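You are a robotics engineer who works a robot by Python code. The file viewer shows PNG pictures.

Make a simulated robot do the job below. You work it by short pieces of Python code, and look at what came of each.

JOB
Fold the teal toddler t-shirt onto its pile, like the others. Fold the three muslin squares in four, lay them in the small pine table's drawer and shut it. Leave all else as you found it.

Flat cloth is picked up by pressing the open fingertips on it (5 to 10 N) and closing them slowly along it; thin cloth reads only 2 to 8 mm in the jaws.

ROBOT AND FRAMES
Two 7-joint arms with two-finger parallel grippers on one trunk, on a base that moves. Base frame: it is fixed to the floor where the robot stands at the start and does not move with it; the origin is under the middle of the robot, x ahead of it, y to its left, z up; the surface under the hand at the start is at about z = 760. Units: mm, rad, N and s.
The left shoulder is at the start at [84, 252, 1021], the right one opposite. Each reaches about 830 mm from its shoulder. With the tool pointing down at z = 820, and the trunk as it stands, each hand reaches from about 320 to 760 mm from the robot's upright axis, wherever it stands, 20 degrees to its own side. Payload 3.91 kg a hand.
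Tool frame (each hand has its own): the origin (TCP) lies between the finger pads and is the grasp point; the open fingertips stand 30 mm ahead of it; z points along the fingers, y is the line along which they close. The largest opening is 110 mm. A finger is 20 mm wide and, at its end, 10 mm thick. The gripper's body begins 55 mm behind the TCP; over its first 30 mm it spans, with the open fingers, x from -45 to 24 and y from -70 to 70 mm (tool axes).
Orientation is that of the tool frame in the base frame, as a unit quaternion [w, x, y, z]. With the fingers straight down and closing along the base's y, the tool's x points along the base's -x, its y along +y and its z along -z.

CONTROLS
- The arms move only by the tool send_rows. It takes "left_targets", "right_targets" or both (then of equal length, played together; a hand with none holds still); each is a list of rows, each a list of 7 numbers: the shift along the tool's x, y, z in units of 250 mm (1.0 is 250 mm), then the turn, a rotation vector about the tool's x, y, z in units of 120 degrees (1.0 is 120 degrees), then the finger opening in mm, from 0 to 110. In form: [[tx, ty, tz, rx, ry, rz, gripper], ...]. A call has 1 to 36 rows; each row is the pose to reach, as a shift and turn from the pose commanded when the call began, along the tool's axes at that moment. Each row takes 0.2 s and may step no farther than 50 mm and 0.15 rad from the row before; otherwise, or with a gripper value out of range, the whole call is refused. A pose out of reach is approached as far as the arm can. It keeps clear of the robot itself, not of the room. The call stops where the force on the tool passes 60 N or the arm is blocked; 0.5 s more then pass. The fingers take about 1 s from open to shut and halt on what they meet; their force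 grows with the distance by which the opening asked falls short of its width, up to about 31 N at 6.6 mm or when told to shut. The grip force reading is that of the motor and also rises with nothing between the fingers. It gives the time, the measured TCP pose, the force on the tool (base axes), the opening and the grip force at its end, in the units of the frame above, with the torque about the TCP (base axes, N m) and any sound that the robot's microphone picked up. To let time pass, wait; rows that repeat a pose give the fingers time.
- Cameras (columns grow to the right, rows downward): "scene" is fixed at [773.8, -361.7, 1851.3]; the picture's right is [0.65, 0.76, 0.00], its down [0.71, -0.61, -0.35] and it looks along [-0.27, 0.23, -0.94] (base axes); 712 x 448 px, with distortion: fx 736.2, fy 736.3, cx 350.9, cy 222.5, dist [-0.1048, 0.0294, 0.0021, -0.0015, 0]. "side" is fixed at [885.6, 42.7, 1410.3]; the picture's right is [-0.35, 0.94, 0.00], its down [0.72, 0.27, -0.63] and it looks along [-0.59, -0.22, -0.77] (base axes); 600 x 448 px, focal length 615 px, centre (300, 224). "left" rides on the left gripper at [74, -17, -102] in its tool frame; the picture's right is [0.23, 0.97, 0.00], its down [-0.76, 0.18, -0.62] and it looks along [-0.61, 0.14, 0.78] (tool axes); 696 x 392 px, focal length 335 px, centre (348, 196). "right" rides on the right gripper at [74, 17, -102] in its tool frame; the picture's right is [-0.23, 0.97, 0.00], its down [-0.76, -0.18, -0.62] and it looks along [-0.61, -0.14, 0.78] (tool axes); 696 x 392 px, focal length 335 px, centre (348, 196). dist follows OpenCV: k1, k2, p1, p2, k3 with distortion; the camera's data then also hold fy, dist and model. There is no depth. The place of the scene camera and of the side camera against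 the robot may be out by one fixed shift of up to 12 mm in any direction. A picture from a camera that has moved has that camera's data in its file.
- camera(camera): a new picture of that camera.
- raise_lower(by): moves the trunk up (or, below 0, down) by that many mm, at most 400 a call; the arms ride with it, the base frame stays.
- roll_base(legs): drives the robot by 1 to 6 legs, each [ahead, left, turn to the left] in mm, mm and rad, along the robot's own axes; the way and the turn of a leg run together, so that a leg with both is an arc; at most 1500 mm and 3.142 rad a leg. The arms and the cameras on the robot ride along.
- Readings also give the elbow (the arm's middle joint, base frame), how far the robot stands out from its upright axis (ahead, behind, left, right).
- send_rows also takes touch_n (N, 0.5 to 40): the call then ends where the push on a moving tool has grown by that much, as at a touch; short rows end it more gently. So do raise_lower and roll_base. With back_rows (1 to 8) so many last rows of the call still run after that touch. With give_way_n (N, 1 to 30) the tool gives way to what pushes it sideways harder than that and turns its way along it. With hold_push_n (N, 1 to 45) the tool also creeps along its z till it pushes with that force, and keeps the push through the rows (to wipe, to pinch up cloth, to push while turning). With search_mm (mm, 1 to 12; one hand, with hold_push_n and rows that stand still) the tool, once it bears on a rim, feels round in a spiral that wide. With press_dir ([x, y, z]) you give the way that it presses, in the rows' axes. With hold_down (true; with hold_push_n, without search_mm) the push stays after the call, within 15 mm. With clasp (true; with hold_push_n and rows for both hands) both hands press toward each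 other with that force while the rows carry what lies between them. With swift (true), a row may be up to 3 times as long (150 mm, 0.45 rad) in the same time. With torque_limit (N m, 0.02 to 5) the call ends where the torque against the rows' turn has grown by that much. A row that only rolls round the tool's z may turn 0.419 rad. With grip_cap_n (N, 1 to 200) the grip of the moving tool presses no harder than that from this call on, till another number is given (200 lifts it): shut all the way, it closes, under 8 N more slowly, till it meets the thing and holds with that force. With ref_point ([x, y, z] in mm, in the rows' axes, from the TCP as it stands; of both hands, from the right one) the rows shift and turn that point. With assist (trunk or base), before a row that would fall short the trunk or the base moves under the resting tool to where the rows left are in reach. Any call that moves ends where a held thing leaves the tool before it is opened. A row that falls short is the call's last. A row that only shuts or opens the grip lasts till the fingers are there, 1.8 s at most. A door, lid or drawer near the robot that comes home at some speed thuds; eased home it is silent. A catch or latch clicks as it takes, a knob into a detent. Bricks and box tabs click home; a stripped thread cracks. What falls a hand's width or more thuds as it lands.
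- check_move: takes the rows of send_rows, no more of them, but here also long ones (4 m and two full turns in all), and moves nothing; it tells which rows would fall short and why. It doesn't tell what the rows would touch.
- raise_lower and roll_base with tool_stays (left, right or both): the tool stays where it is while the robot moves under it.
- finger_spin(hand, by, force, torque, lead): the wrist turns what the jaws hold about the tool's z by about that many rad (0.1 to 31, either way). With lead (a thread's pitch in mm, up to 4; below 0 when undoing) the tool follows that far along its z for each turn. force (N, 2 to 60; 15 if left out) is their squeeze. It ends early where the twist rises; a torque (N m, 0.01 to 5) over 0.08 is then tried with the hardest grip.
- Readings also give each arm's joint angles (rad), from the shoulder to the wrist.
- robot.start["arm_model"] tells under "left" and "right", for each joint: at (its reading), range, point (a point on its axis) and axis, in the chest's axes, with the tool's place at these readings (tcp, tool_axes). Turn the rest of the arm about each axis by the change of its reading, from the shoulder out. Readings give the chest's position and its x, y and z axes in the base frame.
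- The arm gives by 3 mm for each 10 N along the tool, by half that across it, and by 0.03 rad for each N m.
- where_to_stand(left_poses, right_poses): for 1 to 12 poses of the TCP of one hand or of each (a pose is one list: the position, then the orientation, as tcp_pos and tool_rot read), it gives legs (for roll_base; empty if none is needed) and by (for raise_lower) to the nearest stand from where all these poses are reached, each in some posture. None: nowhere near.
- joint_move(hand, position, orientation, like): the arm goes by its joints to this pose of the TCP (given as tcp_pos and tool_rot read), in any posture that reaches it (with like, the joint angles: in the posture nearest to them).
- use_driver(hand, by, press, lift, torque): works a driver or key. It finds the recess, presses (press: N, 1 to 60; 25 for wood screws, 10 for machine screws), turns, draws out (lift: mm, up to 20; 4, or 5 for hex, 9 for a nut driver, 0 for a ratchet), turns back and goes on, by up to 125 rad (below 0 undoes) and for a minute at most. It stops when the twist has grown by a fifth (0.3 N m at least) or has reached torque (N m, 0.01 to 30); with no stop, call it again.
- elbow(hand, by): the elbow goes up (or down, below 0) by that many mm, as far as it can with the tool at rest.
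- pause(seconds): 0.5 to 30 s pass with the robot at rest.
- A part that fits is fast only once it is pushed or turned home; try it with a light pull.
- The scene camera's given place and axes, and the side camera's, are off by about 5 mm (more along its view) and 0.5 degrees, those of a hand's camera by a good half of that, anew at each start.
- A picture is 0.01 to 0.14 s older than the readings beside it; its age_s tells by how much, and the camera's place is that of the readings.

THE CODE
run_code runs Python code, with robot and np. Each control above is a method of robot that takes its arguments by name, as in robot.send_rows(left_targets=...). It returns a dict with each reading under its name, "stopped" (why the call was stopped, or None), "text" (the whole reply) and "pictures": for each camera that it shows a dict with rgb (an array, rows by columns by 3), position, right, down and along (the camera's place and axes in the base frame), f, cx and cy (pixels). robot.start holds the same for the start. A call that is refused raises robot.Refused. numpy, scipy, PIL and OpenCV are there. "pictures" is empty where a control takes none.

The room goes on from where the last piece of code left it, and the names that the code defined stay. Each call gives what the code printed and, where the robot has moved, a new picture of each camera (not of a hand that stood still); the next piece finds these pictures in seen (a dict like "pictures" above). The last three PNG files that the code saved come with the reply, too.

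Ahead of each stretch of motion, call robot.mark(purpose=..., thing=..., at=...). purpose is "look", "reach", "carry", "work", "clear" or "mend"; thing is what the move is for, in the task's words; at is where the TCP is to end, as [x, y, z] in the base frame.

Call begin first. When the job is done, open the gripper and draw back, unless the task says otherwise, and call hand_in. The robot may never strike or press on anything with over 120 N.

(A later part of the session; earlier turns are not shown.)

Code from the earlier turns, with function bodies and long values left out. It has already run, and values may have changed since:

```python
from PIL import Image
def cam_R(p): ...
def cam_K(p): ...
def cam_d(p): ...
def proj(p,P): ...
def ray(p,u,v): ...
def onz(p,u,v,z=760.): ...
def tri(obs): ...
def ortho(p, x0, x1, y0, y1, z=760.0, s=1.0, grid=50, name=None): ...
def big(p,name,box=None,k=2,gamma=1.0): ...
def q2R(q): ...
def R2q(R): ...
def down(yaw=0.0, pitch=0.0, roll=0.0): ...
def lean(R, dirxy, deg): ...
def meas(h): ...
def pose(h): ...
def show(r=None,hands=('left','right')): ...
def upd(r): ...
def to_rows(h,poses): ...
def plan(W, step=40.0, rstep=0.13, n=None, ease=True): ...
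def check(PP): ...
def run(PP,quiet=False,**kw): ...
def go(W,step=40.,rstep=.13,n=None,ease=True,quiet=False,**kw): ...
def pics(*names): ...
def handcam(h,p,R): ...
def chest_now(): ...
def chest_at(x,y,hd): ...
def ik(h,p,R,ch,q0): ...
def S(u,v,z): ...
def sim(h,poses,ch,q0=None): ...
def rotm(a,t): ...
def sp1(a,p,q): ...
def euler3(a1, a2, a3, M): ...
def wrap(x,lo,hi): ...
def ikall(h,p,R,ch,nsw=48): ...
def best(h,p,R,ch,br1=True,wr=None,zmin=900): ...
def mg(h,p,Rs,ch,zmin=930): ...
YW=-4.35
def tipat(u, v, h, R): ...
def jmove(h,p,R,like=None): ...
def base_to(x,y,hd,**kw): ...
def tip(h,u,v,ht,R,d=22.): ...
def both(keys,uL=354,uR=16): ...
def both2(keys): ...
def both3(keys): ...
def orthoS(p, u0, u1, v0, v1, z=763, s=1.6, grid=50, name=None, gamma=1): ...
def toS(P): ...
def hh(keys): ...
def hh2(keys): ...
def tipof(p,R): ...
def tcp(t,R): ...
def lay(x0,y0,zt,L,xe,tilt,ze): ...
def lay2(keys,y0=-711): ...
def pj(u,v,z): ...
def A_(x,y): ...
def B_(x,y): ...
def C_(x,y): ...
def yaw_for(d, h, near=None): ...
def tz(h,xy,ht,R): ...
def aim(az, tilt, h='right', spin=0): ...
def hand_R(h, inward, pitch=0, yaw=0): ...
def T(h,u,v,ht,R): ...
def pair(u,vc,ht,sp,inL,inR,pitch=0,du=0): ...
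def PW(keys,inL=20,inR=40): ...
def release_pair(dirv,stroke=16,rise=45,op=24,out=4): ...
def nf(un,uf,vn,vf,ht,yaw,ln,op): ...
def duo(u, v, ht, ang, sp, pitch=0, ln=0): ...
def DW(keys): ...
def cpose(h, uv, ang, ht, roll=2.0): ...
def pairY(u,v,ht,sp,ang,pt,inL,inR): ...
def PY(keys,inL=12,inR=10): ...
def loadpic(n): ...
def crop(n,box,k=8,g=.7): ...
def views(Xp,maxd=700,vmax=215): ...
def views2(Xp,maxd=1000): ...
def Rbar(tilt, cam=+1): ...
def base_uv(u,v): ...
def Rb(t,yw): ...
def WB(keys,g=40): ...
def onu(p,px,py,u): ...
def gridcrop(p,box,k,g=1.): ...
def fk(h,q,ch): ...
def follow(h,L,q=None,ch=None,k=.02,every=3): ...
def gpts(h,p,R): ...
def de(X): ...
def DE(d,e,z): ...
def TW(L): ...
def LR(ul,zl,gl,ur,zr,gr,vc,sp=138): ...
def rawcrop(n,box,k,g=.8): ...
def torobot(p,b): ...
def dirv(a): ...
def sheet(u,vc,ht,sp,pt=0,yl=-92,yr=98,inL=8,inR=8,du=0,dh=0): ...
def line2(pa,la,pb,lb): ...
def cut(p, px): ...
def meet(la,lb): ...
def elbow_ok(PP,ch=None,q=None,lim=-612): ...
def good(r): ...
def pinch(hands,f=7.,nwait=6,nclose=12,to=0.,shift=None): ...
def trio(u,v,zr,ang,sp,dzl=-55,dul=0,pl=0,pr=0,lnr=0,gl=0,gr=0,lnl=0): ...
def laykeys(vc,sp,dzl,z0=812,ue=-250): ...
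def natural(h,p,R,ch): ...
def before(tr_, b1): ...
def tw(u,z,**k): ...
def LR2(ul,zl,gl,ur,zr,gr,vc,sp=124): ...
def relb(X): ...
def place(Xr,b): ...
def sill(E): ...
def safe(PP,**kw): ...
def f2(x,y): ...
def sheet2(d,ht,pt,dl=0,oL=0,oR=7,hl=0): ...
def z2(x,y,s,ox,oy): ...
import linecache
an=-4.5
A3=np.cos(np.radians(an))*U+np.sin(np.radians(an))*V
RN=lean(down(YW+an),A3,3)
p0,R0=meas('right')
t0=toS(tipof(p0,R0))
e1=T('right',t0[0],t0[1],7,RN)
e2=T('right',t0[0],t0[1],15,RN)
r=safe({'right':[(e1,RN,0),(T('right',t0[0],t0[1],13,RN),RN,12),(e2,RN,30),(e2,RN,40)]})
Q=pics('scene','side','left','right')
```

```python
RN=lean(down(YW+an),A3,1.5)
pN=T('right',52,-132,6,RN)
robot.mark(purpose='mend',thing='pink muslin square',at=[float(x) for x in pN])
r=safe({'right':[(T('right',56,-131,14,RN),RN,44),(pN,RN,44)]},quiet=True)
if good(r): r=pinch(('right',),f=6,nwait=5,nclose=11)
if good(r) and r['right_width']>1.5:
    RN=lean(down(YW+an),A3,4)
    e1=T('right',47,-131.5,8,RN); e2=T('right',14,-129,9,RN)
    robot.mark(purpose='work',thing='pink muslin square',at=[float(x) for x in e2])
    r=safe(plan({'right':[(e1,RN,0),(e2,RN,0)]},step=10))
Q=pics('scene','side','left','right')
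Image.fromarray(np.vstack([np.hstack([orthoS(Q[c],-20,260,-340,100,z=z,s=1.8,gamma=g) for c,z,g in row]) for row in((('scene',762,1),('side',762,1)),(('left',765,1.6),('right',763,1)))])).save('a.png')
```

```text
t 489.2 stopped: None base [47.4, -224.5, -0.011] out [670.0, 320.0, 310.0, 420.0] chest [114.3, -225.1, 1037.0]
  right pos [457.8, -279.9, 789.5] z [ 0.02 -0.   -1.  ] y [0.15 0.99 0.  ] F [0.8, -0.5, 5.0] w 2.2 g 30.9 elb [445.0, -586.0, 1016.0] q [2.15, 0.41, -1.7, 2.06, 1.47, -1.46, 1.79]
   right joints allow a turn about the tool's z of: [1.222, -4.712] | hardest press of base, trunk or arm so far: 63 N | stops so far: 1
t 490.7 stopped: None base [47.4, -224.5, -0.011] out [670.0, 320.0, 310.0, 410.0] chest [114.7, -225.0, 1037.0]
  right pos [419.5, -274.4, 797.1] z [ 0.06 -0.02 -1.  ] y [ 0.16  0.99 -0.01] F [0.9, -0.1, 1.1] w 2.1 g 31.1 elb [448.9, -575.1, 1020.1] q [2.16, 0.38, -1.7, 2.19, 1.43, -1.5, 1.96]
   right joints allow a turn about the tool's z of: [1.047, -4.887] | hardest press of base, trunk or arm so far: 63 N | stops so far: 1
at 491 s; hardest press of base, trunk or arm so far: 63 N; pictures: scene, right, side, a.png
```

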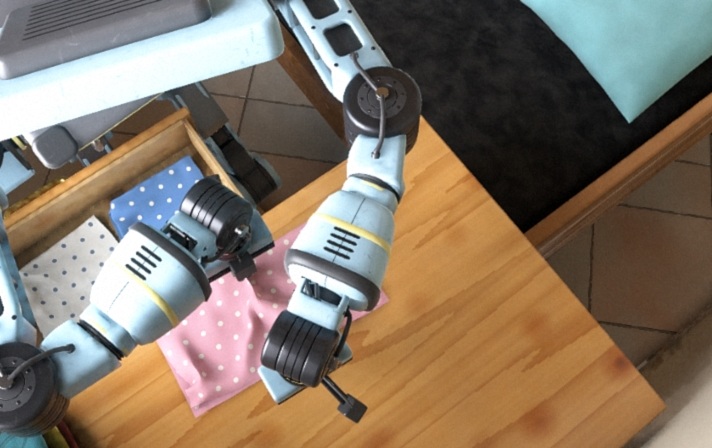

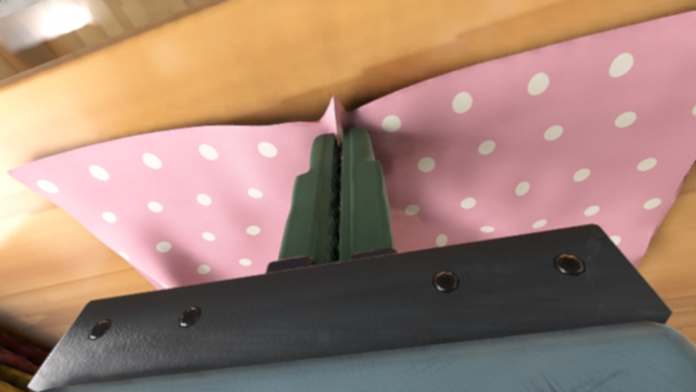

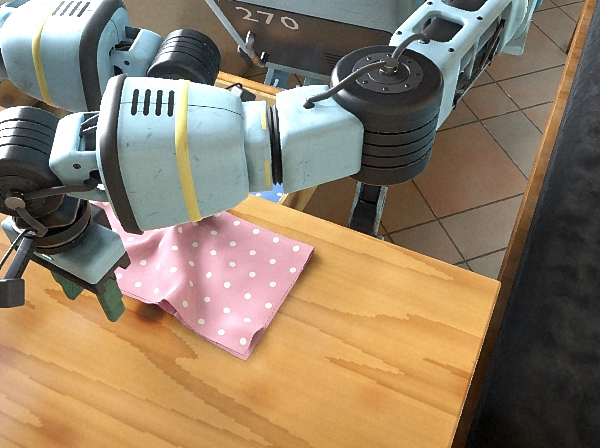

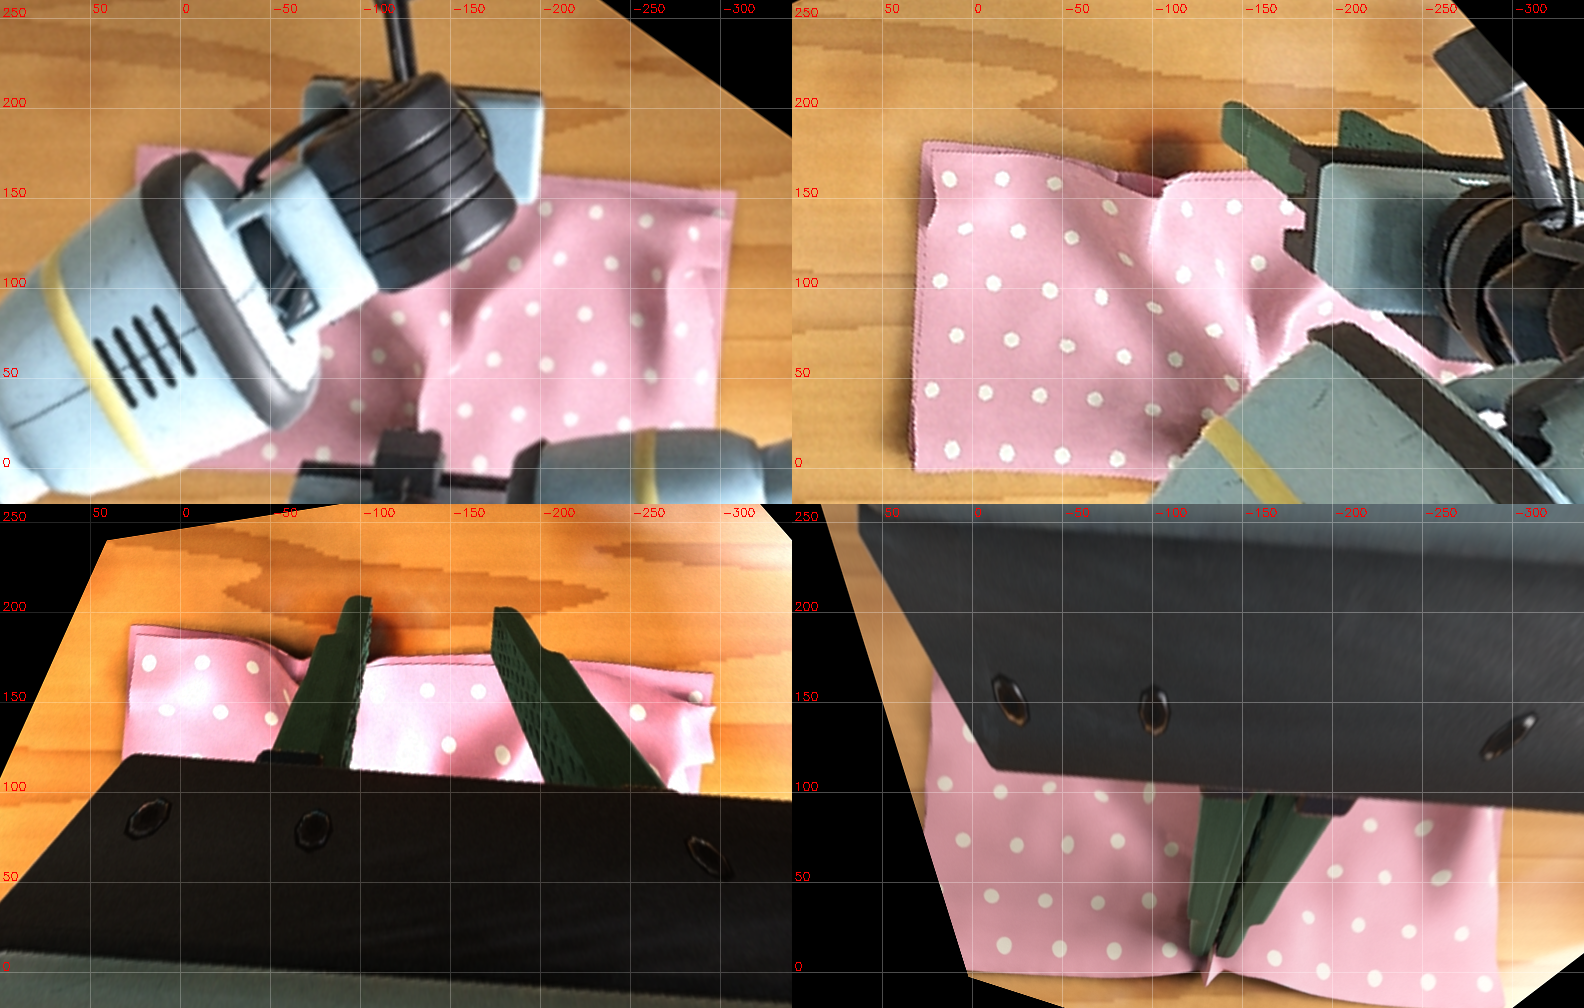

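```python
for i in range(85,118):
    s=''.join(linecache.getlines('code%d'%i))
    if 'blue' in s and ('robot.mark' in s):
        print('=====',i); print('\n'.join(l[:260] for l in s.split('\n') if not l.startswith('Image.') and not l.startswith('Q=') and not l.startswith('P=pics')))
Image.fromarray(Q['side']['rgb'][200:380,90:330]).resize((1200,900),Image.BICUBIC).save('b.png')
Image.fromarray((255*(Q['left']['rgb'][40:240,40:640]/255.)**2).astype(np.uint8)).resize((1500,500),Image.BICUBIC).save('a.png')
```

```text
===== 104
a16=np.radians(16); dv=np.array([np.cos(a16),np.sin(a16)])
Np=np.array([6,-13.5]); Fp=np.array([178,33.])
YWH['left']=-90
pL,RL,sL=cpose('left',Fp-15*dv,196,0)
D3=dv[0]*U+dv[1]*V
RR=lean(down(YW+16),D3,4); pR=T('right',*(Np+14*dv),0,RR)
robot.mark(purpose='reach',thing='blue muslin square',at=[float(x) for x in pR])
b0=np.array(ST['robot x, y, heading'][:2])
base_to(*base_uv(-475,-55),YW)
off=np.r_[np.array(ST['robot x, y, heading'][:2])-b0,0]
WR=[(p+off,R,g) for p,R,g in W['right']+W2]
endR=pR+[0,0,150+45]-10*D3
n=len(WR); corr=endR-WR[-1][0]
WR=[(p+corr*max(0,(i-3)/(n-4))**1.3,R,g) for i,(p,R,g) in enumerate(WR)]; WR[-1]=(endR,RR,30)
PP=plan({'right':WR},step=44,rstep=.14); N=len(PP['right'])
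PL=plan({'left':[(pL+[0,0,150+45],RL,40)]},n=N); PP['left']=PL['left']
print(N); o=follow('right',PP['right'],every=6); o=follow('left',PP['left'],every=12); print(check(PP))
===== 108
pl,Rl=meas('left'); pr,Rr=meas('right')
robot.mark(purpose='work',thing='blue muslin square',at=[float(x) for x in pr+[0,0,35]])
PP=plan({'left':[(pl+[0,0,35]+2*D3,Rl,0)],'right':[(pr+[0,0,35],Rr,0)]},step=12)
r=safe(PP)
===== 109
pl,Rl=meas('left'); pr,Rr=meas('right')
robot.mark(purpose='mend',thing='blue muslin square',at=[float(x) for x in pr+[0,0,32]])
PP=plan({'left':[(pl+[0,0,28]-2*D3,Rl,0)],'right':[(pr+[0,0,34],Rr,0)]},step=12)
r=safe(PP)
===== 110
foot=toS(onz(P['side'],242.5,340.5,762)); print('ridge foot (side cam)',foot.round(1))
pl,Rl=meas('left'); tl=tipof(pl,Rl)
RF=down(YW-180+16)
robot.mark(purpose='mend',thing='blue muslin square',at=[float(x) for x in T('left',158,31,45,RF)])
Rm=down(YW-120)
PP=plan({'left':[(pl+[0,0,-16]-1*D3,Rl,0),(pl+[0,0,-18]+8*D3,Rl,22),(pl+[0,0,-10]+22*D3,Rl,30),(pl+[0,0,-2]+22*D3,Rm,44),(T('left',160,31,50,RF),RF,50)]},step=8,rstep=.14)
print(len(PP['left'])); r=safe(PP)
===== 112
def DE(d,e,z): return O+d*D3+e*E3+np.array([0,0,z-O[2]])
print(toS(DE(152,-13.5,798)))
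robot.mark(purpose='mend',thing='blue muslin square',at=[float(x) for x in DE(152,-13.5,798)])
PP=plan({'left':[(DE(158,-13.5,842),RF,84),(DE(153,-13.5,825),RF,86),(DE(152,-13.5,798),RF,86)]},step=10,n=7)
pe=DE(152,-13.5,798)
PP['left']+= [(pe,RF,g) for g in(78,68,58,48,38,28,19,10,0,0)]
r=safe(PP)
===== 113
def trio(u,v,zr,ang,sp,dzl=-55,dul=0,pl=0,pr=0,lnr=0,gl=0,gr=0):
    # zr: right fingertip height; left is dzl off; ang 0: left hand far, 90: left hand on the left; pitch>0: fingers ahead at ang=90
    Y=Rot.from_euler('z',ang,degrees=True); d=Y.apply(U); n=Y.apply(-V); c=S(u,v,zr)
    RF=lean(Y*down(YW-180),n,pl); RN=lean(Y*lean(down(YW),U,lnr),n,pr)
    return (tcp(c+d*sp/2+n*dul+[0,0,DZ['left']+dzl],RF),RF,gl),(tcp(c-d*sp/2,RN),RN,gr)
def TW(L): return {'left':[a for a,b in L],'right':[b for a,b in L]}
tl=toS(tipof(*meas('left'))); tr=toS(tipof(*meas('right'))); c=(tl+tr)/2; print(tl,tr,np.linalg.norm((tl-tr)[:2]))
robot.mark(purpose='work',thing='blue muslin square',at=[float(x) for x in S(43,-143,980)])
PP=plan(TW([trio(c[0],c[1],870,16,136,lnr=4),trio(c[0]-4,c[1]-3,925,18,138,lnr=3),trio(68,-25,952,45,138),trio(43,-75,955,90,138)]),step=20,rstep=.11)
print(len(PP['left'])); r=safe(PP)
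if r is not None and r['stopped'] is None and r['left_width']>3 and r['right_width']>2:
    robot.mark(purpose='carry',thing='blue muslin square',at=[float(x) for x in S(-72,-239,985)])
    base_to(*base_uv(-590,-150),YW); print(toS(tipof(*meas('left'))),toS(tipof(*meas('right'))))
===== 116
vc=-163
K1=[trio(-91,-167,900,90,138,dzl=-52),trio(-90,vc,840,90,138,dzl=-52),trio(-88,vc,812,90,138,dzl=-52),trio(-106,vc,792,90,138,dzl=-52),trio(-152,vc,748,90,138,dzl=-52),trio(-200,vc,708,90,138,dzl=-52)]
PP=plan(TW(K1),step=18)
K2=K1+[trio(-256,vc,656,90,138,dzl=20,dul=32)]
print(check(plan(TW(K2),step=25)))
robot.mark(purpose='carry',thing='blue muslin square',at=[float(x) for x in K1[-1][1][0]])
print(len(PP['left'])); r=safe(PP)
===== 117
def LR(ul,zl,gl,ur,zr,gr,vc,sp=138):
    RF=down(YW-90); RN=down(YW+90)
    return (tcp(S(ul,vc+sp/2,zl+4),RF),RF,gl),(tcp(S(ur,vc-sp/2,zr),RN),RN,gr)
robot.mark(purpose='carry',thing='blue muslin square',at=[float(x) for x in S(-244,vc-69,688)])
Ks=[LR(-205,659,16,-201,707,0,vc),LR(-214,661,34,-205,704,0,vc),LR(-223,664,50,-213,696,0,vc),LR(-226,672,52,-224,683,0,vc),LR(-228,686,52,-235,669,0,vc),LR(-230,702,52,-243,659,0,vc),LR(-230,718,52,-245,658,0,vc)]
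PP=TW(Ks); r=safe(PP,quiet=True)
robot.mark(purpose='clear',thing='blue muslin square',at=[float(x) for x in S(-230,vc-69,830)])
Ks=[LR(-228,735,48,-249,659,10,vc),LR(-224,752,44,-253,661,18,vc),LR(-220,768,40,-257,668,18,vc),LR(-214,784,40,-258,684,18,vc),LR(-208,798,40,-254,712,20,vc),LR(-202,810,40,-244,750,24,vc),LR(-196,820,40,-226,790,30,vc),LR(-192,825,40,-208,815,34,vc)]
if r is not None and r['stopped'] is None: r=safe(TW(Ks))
at 491 s; hardest press of base, trunk or arm so far: 63 N; pictures: b.png, a.png
```

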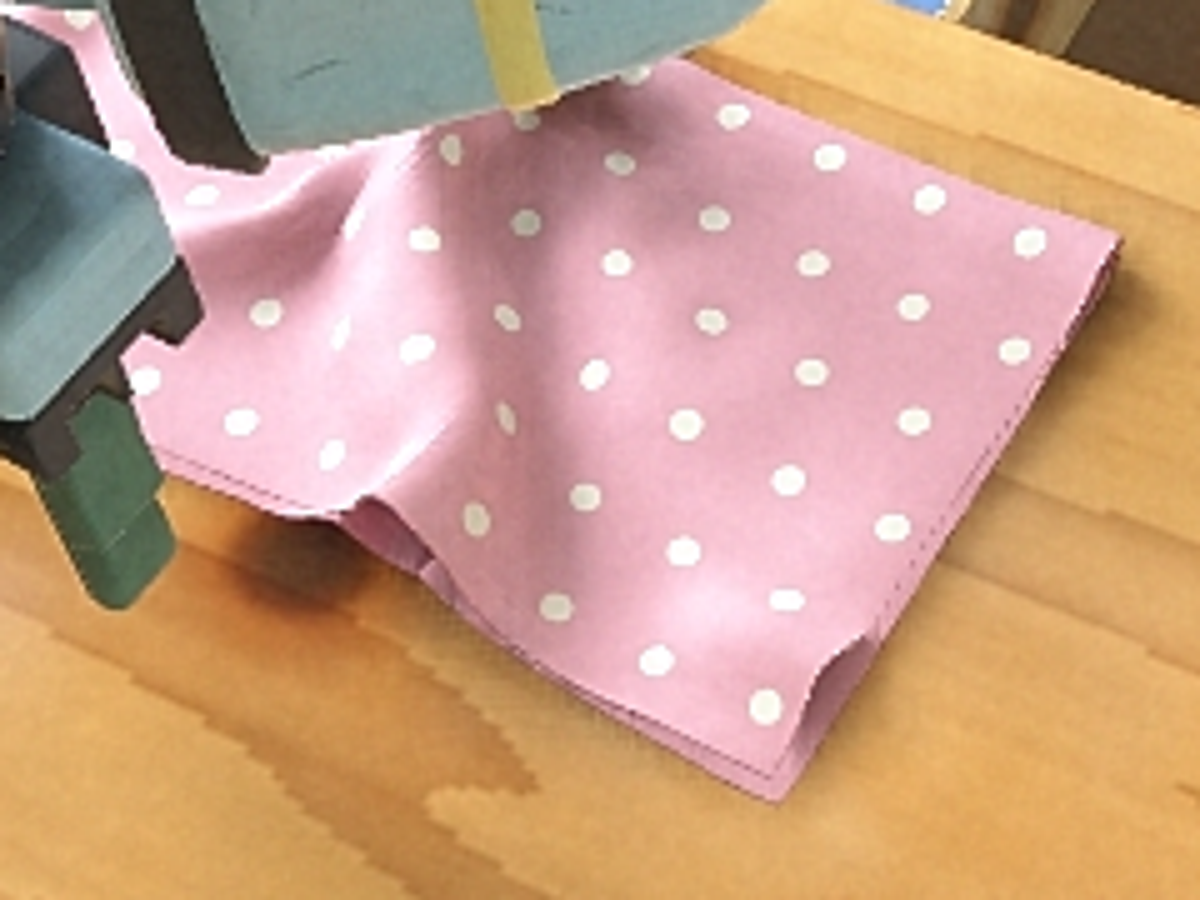

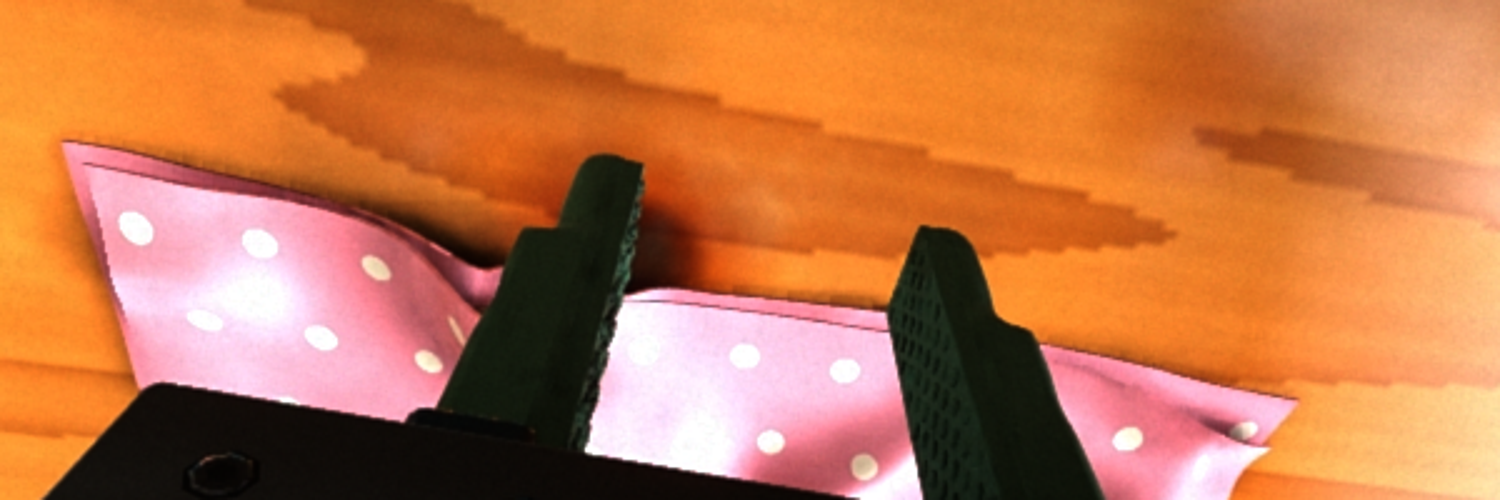

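```python
RN=lean(down(YW+an),A3,6)
e1=T('right',12,-131,40,RN); e2=T('right',12,-134,78,RN)
robot.mark(purpose='work',thing='pink muslin square',at=[float(x) for x in e2])
RFh=lean(down(YW+an-180),-A3,2)
PP=plan({'right':[(e1,RN,0),(e2,RN,0)],'left':[(T('left',208,-134,64,RFh),RFh,60),(T('left',192,-132,70,RFh),RFh,76)]},step=12)
r=safe(PP)
Q=pics('scene','side','left','right')
Image.fromarray(Q['side']['rgb'][180:380,60:330]).resize((1215,900),Image.BICUBIC).save('b.png')
Image.fromarray(np.hstack([orthoS(Q[c],-20,220,-320,60,z=z,s=2,gamma=g) for c,z,g in(('scene',762,1),('left',765,1.6))])).save('a.png')
```

```text
t 492.7 stopped: None base [47.4, -224.5, -0.011] out [650.0, 320.0, 310.0, 410.0] chest [114.7, -224.9, 1037.1]
  right pos [416.5, -278.1, 865.5] z [ 0.1  -0.02 -0.99] y [ 0.16  0.99 -0.  ] F [0.5, 0.0, 0.1] w 2.1 g 30.8 elb [445.1, -578.9, 1063.9] q [2.29, 0.39, -1.58, 2.23, 1.59, -1.57, 1.99]
  left pos [598.9, -290.3, 860.6] z [-0.03  0.01 -1.  ] y [-0.15 -0.99 -0.01] F [-0.2, -0.4, -0.2] w 76.3 g 0.1 elb [463.1, -18.0, 1047.9] q [2.24, -0.04, -1.6, 1.15, 1.67, -1.59, -2.1]
   left joints allow a turn about the tool's z of: [0.873, -5.236] | right joints allow a turn about the tool's z of: [1.047, -4.887] | hardest press of base, trunk or arm so far: 63 N | stops so far: 1
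at 493 s; hardest press of base, trunk or arm so far: 63 N; pictures: scene, right, left, side, b.png, a.png
```

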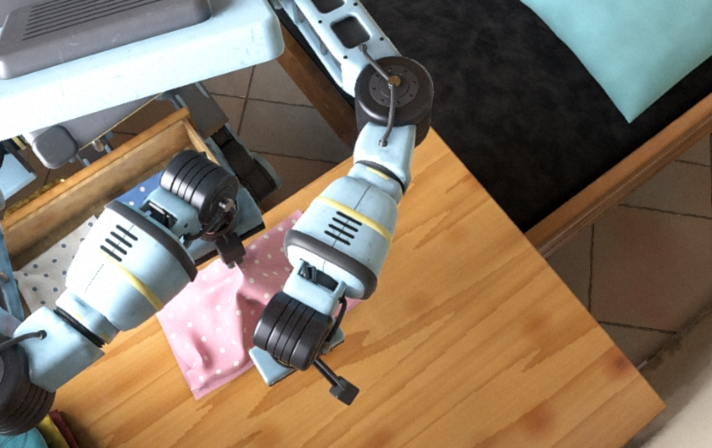

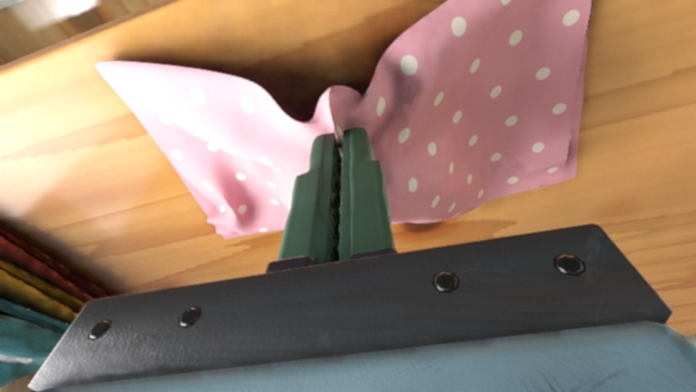

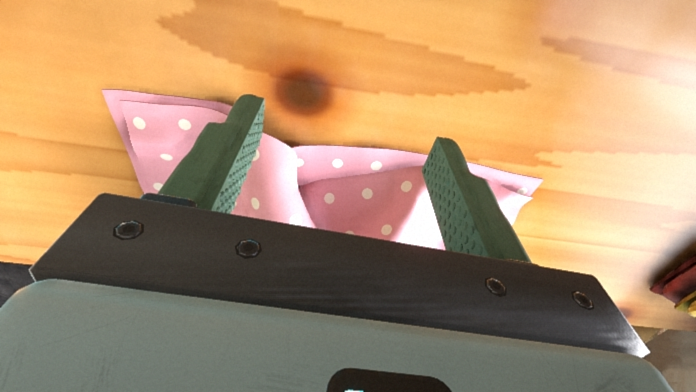

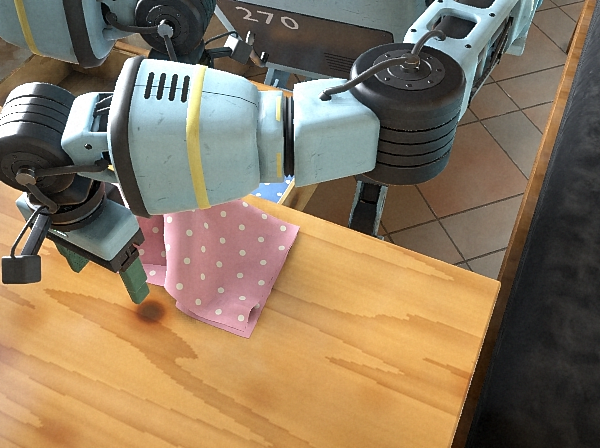

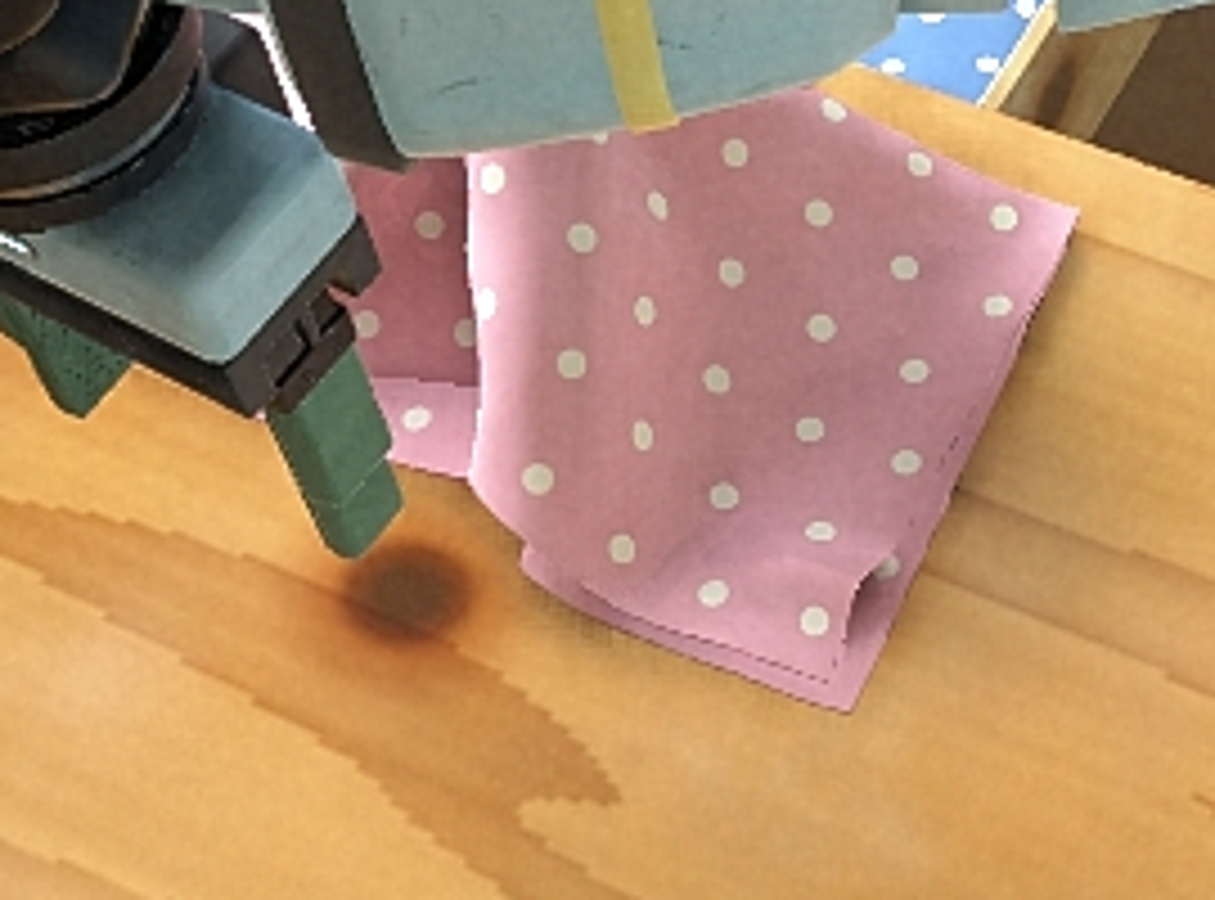

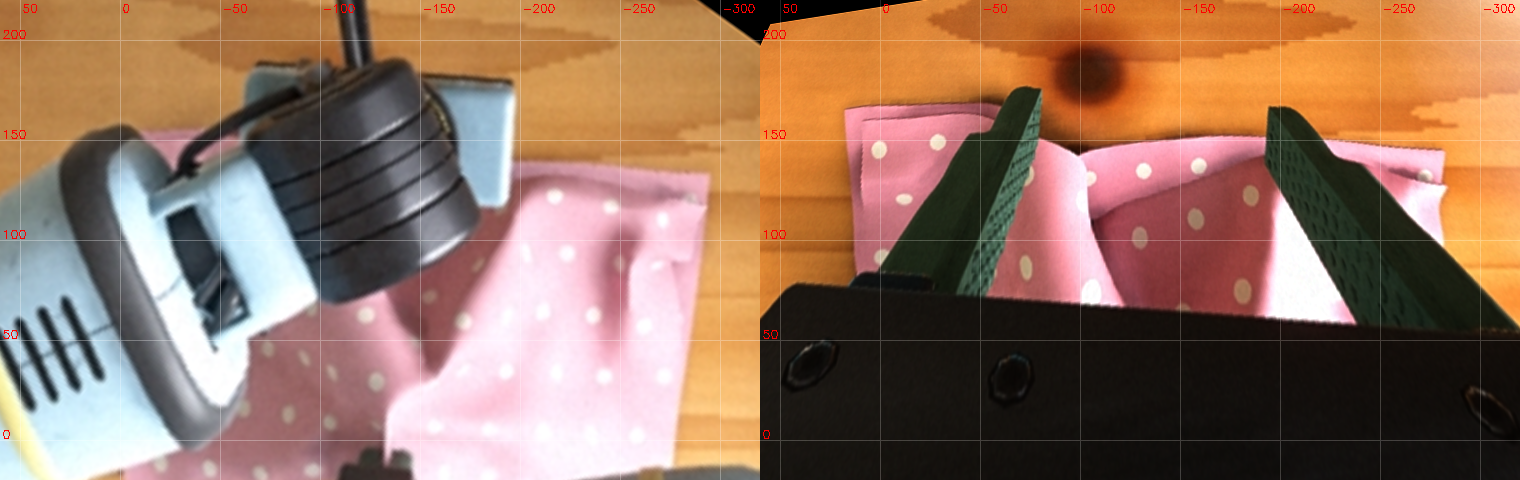

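```python
a=orthoS(Q['left'],90,190,-200,-50,z=765,s=7,grid=10,gamma=1.8); Image.fromarray(a).save('a.png')
Image.fromarray((255*(Q['left']['rgb'][110:250,220:460]/255.)**1.8).astype(np.uint8)).resize((1200,700),Image.BICUBIC).save('b.png')
# crest of the hump at the far edge and the bared dot, seen by the left and side cameras
for nm,a_,b_ in [('dot',(337,163),z2(416,418,4.5,60,180)),('top dot',(367,194),z2(366,324,4.5,60,180)),('top dot2',(329,197),z2(466,333,4.5,60,180)),('r1#4',(255,156),z2(538,479,4.5,60,180))]:
    X,e=tri([(Q['left'],*a_),(Q['side'],*b_)]); print(nm,toS(X).round(1),e)
print(toS(Q['left']['position']))
```

```text
dot [ 130.5 -133.2  767.3] [array([1.1, 6.6]), array([-0.3,  3.8])]
top dot [ 112.7 -158.9  775.3] [array([2.1, 6.1]), array([0.4, 3.7])]
top dot2 [ 103.5 -131.8  774.2] [array([2. , 6.8]), array([0.3, 4.1])]
r1#4 [144.3 -80.7 790.2] [array([0.8, 6.2]), array([-0.5,  3.2])]
[ 270.35973717 -121.04219313  961.6       ]
at 493 s; hardest press of base, trunk or arm so far: 63 N; pictures: a.png, b.png
```

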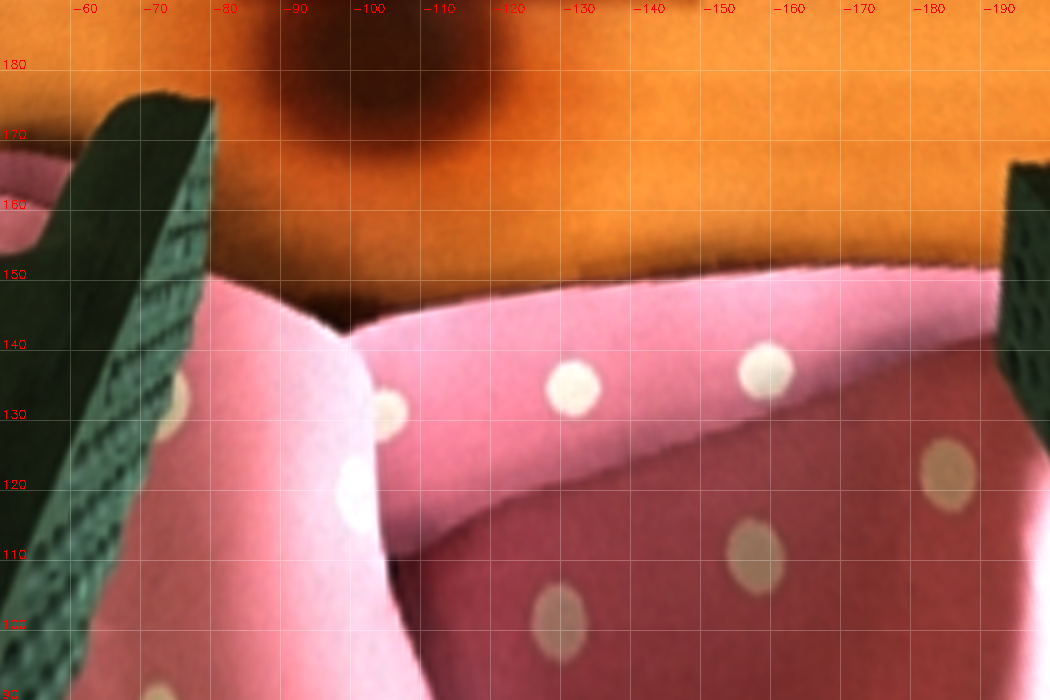

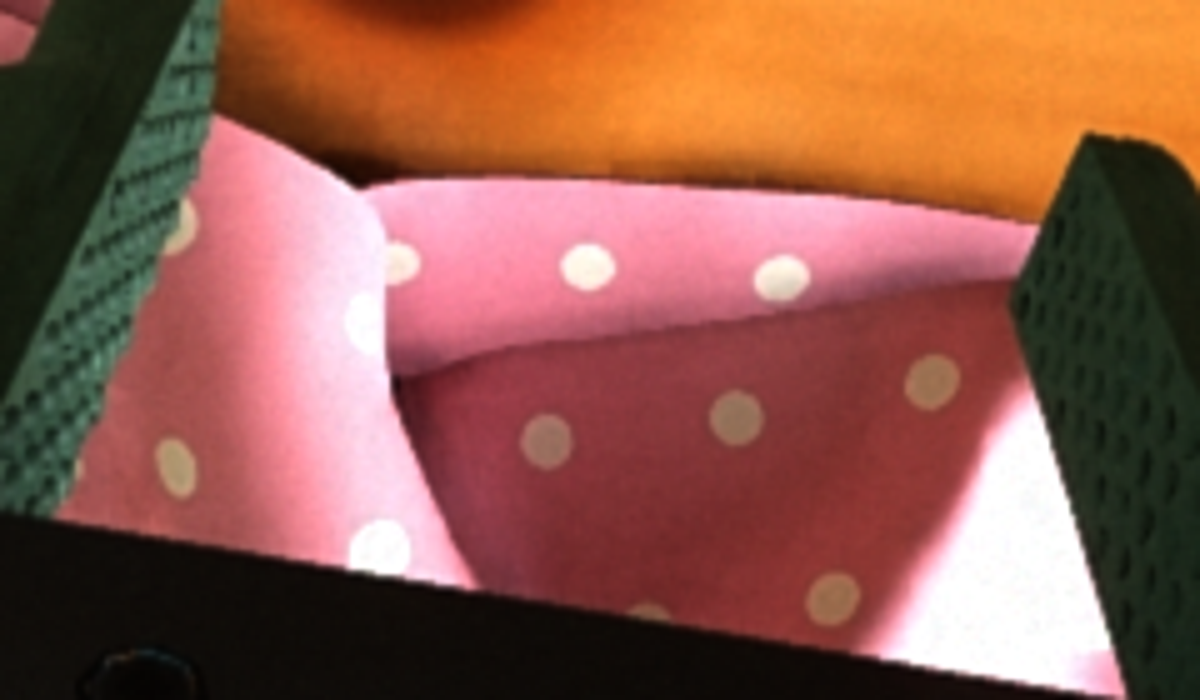

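```python
anL=6; RF=down(YW+anL-180)
e=T('left',142,-122,20,RF)
robot.mark(purpose='reach',thing='pink muslin square',at=[float(x) for x in T('left',141,-114,0,RF)])
PP=plan({'left':[(T('left',158,-128,52,RF),RF,22),(T('left',144,-124,32,RF),RF,10),(e,RF,10)]},step=14)
r=safe(PP)
Q=pics('scene','side','left','right')
a=orthoS(Q['left'],90,190,-200,-50,z=765,s=7,grid=10,gamma=1.4); Image.fromarray(a).save('a.png')
Image.fromarray(Q['side']['rgb'][220:350,110:280]).resize((1190,910),Image.BICUBIC).save('b.png')
```

```text
t 494.4 stopped: None base [47.4, -224.5, -0.011] out [600.0, 320.0, 320.0, 410.0] chest [114.7, -225.0, 1037.3]
  left pos [548.9, -276.4, 809.8] z [ 0.  0. -1.] y [ 0.03 -1.   -0.  ] F [-0.3, -0.6, -0.4] w 10.1 g 0.0 elb [467.0, 20.2, 1026.0] q [2.18, 0.08, -1.66, 1.47, 1.58, -1.49, -1.71]
   left joints allow a turn about the tool's z of: [1.222, -4.712] | hardest press of base, trunk or arm so far: 63 N | stops so far: 1
at 494 s; hardest press of base, trunk or arm so far: 63 N; pictures: scene, left, side, a.png, b.png
```

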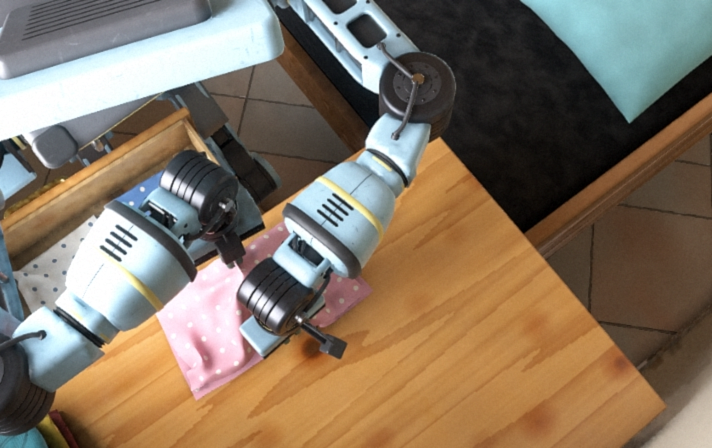

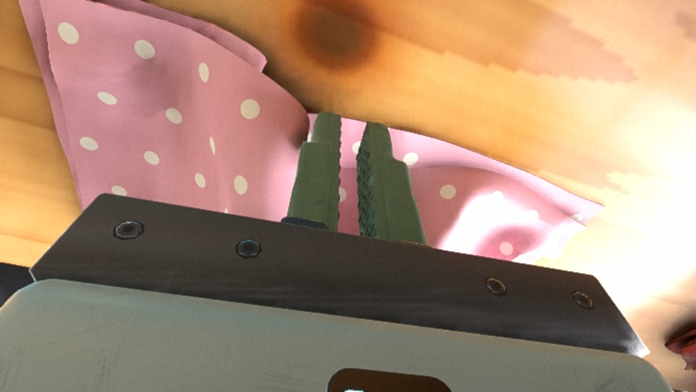

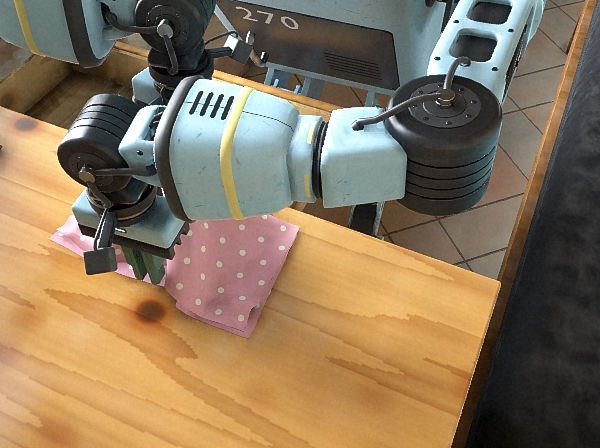

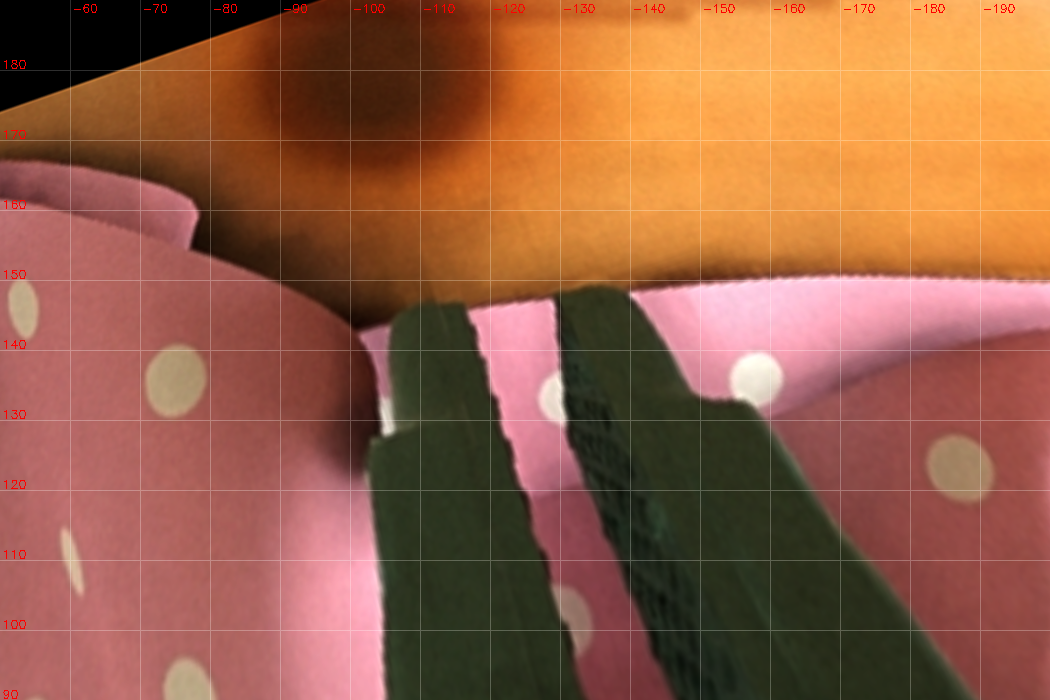

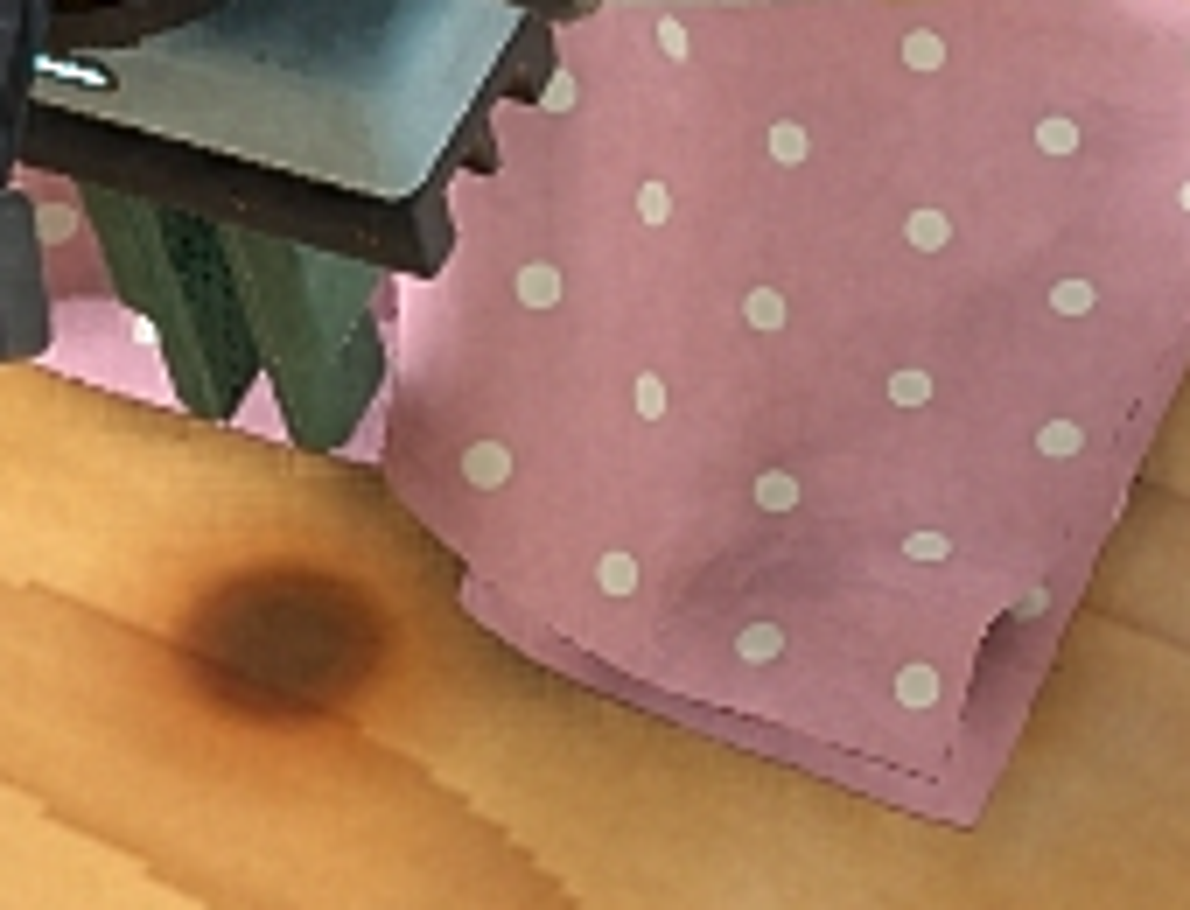

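```python
anL=9; RF=down(YW+anL-180)
PP={'left':[(T('left',141,-122,12,RF),RF,10),(T('left',140,-121,6,RF),RF,10),(T('left',139.5,-118,5,RF),RF,20),(T('left',139,-116,5,RF),RF,32),(T('left',138.5,-113.5,5,RF),RF,46),(T('left',138.5,-113.5,5,RF),RF,46)]}
r=safe(PP)
Q=pics('scene','side','left','right')
a=orthoS(Q['left'],90,190,-200,-50,z=765,s=7,grid=10,gamma=1.4); Image.fromarray(a).save('a.png')
Image.fromarray(Q['side']['rgb'][220:350,110:280]).resize((1190,910),Image.BICUBIC).save('b.png')
```

```text
t 495.7 stopped: None base [47.4, -224.5, -0.011] out [590.0, 320.0, 320.0, 410.0] chest [114.7, -224.9, 1037.3]
  left pos [546.1, -268.1, 799.4] z [ 0.  0. -1.] y [ 0.08 -1.   -0.  ] F [-0.4, -0.6, -0.2] w 45.5 g 0.1 elb [466.8, 27.8, 1019.0] q [2.16, 0.1, -1.67, 1.5, 1.57, -1.48, -1.66]
   left joints allow a turn about the tool's z of: [1.222, -4.538] | hardest press of base, trunk or arm so far: 63 N | stops so far: 1
at 496 s; hardest press of base, trunk or arm so far: 63 N; pictures: scene, left, side, a.png, b.png
```

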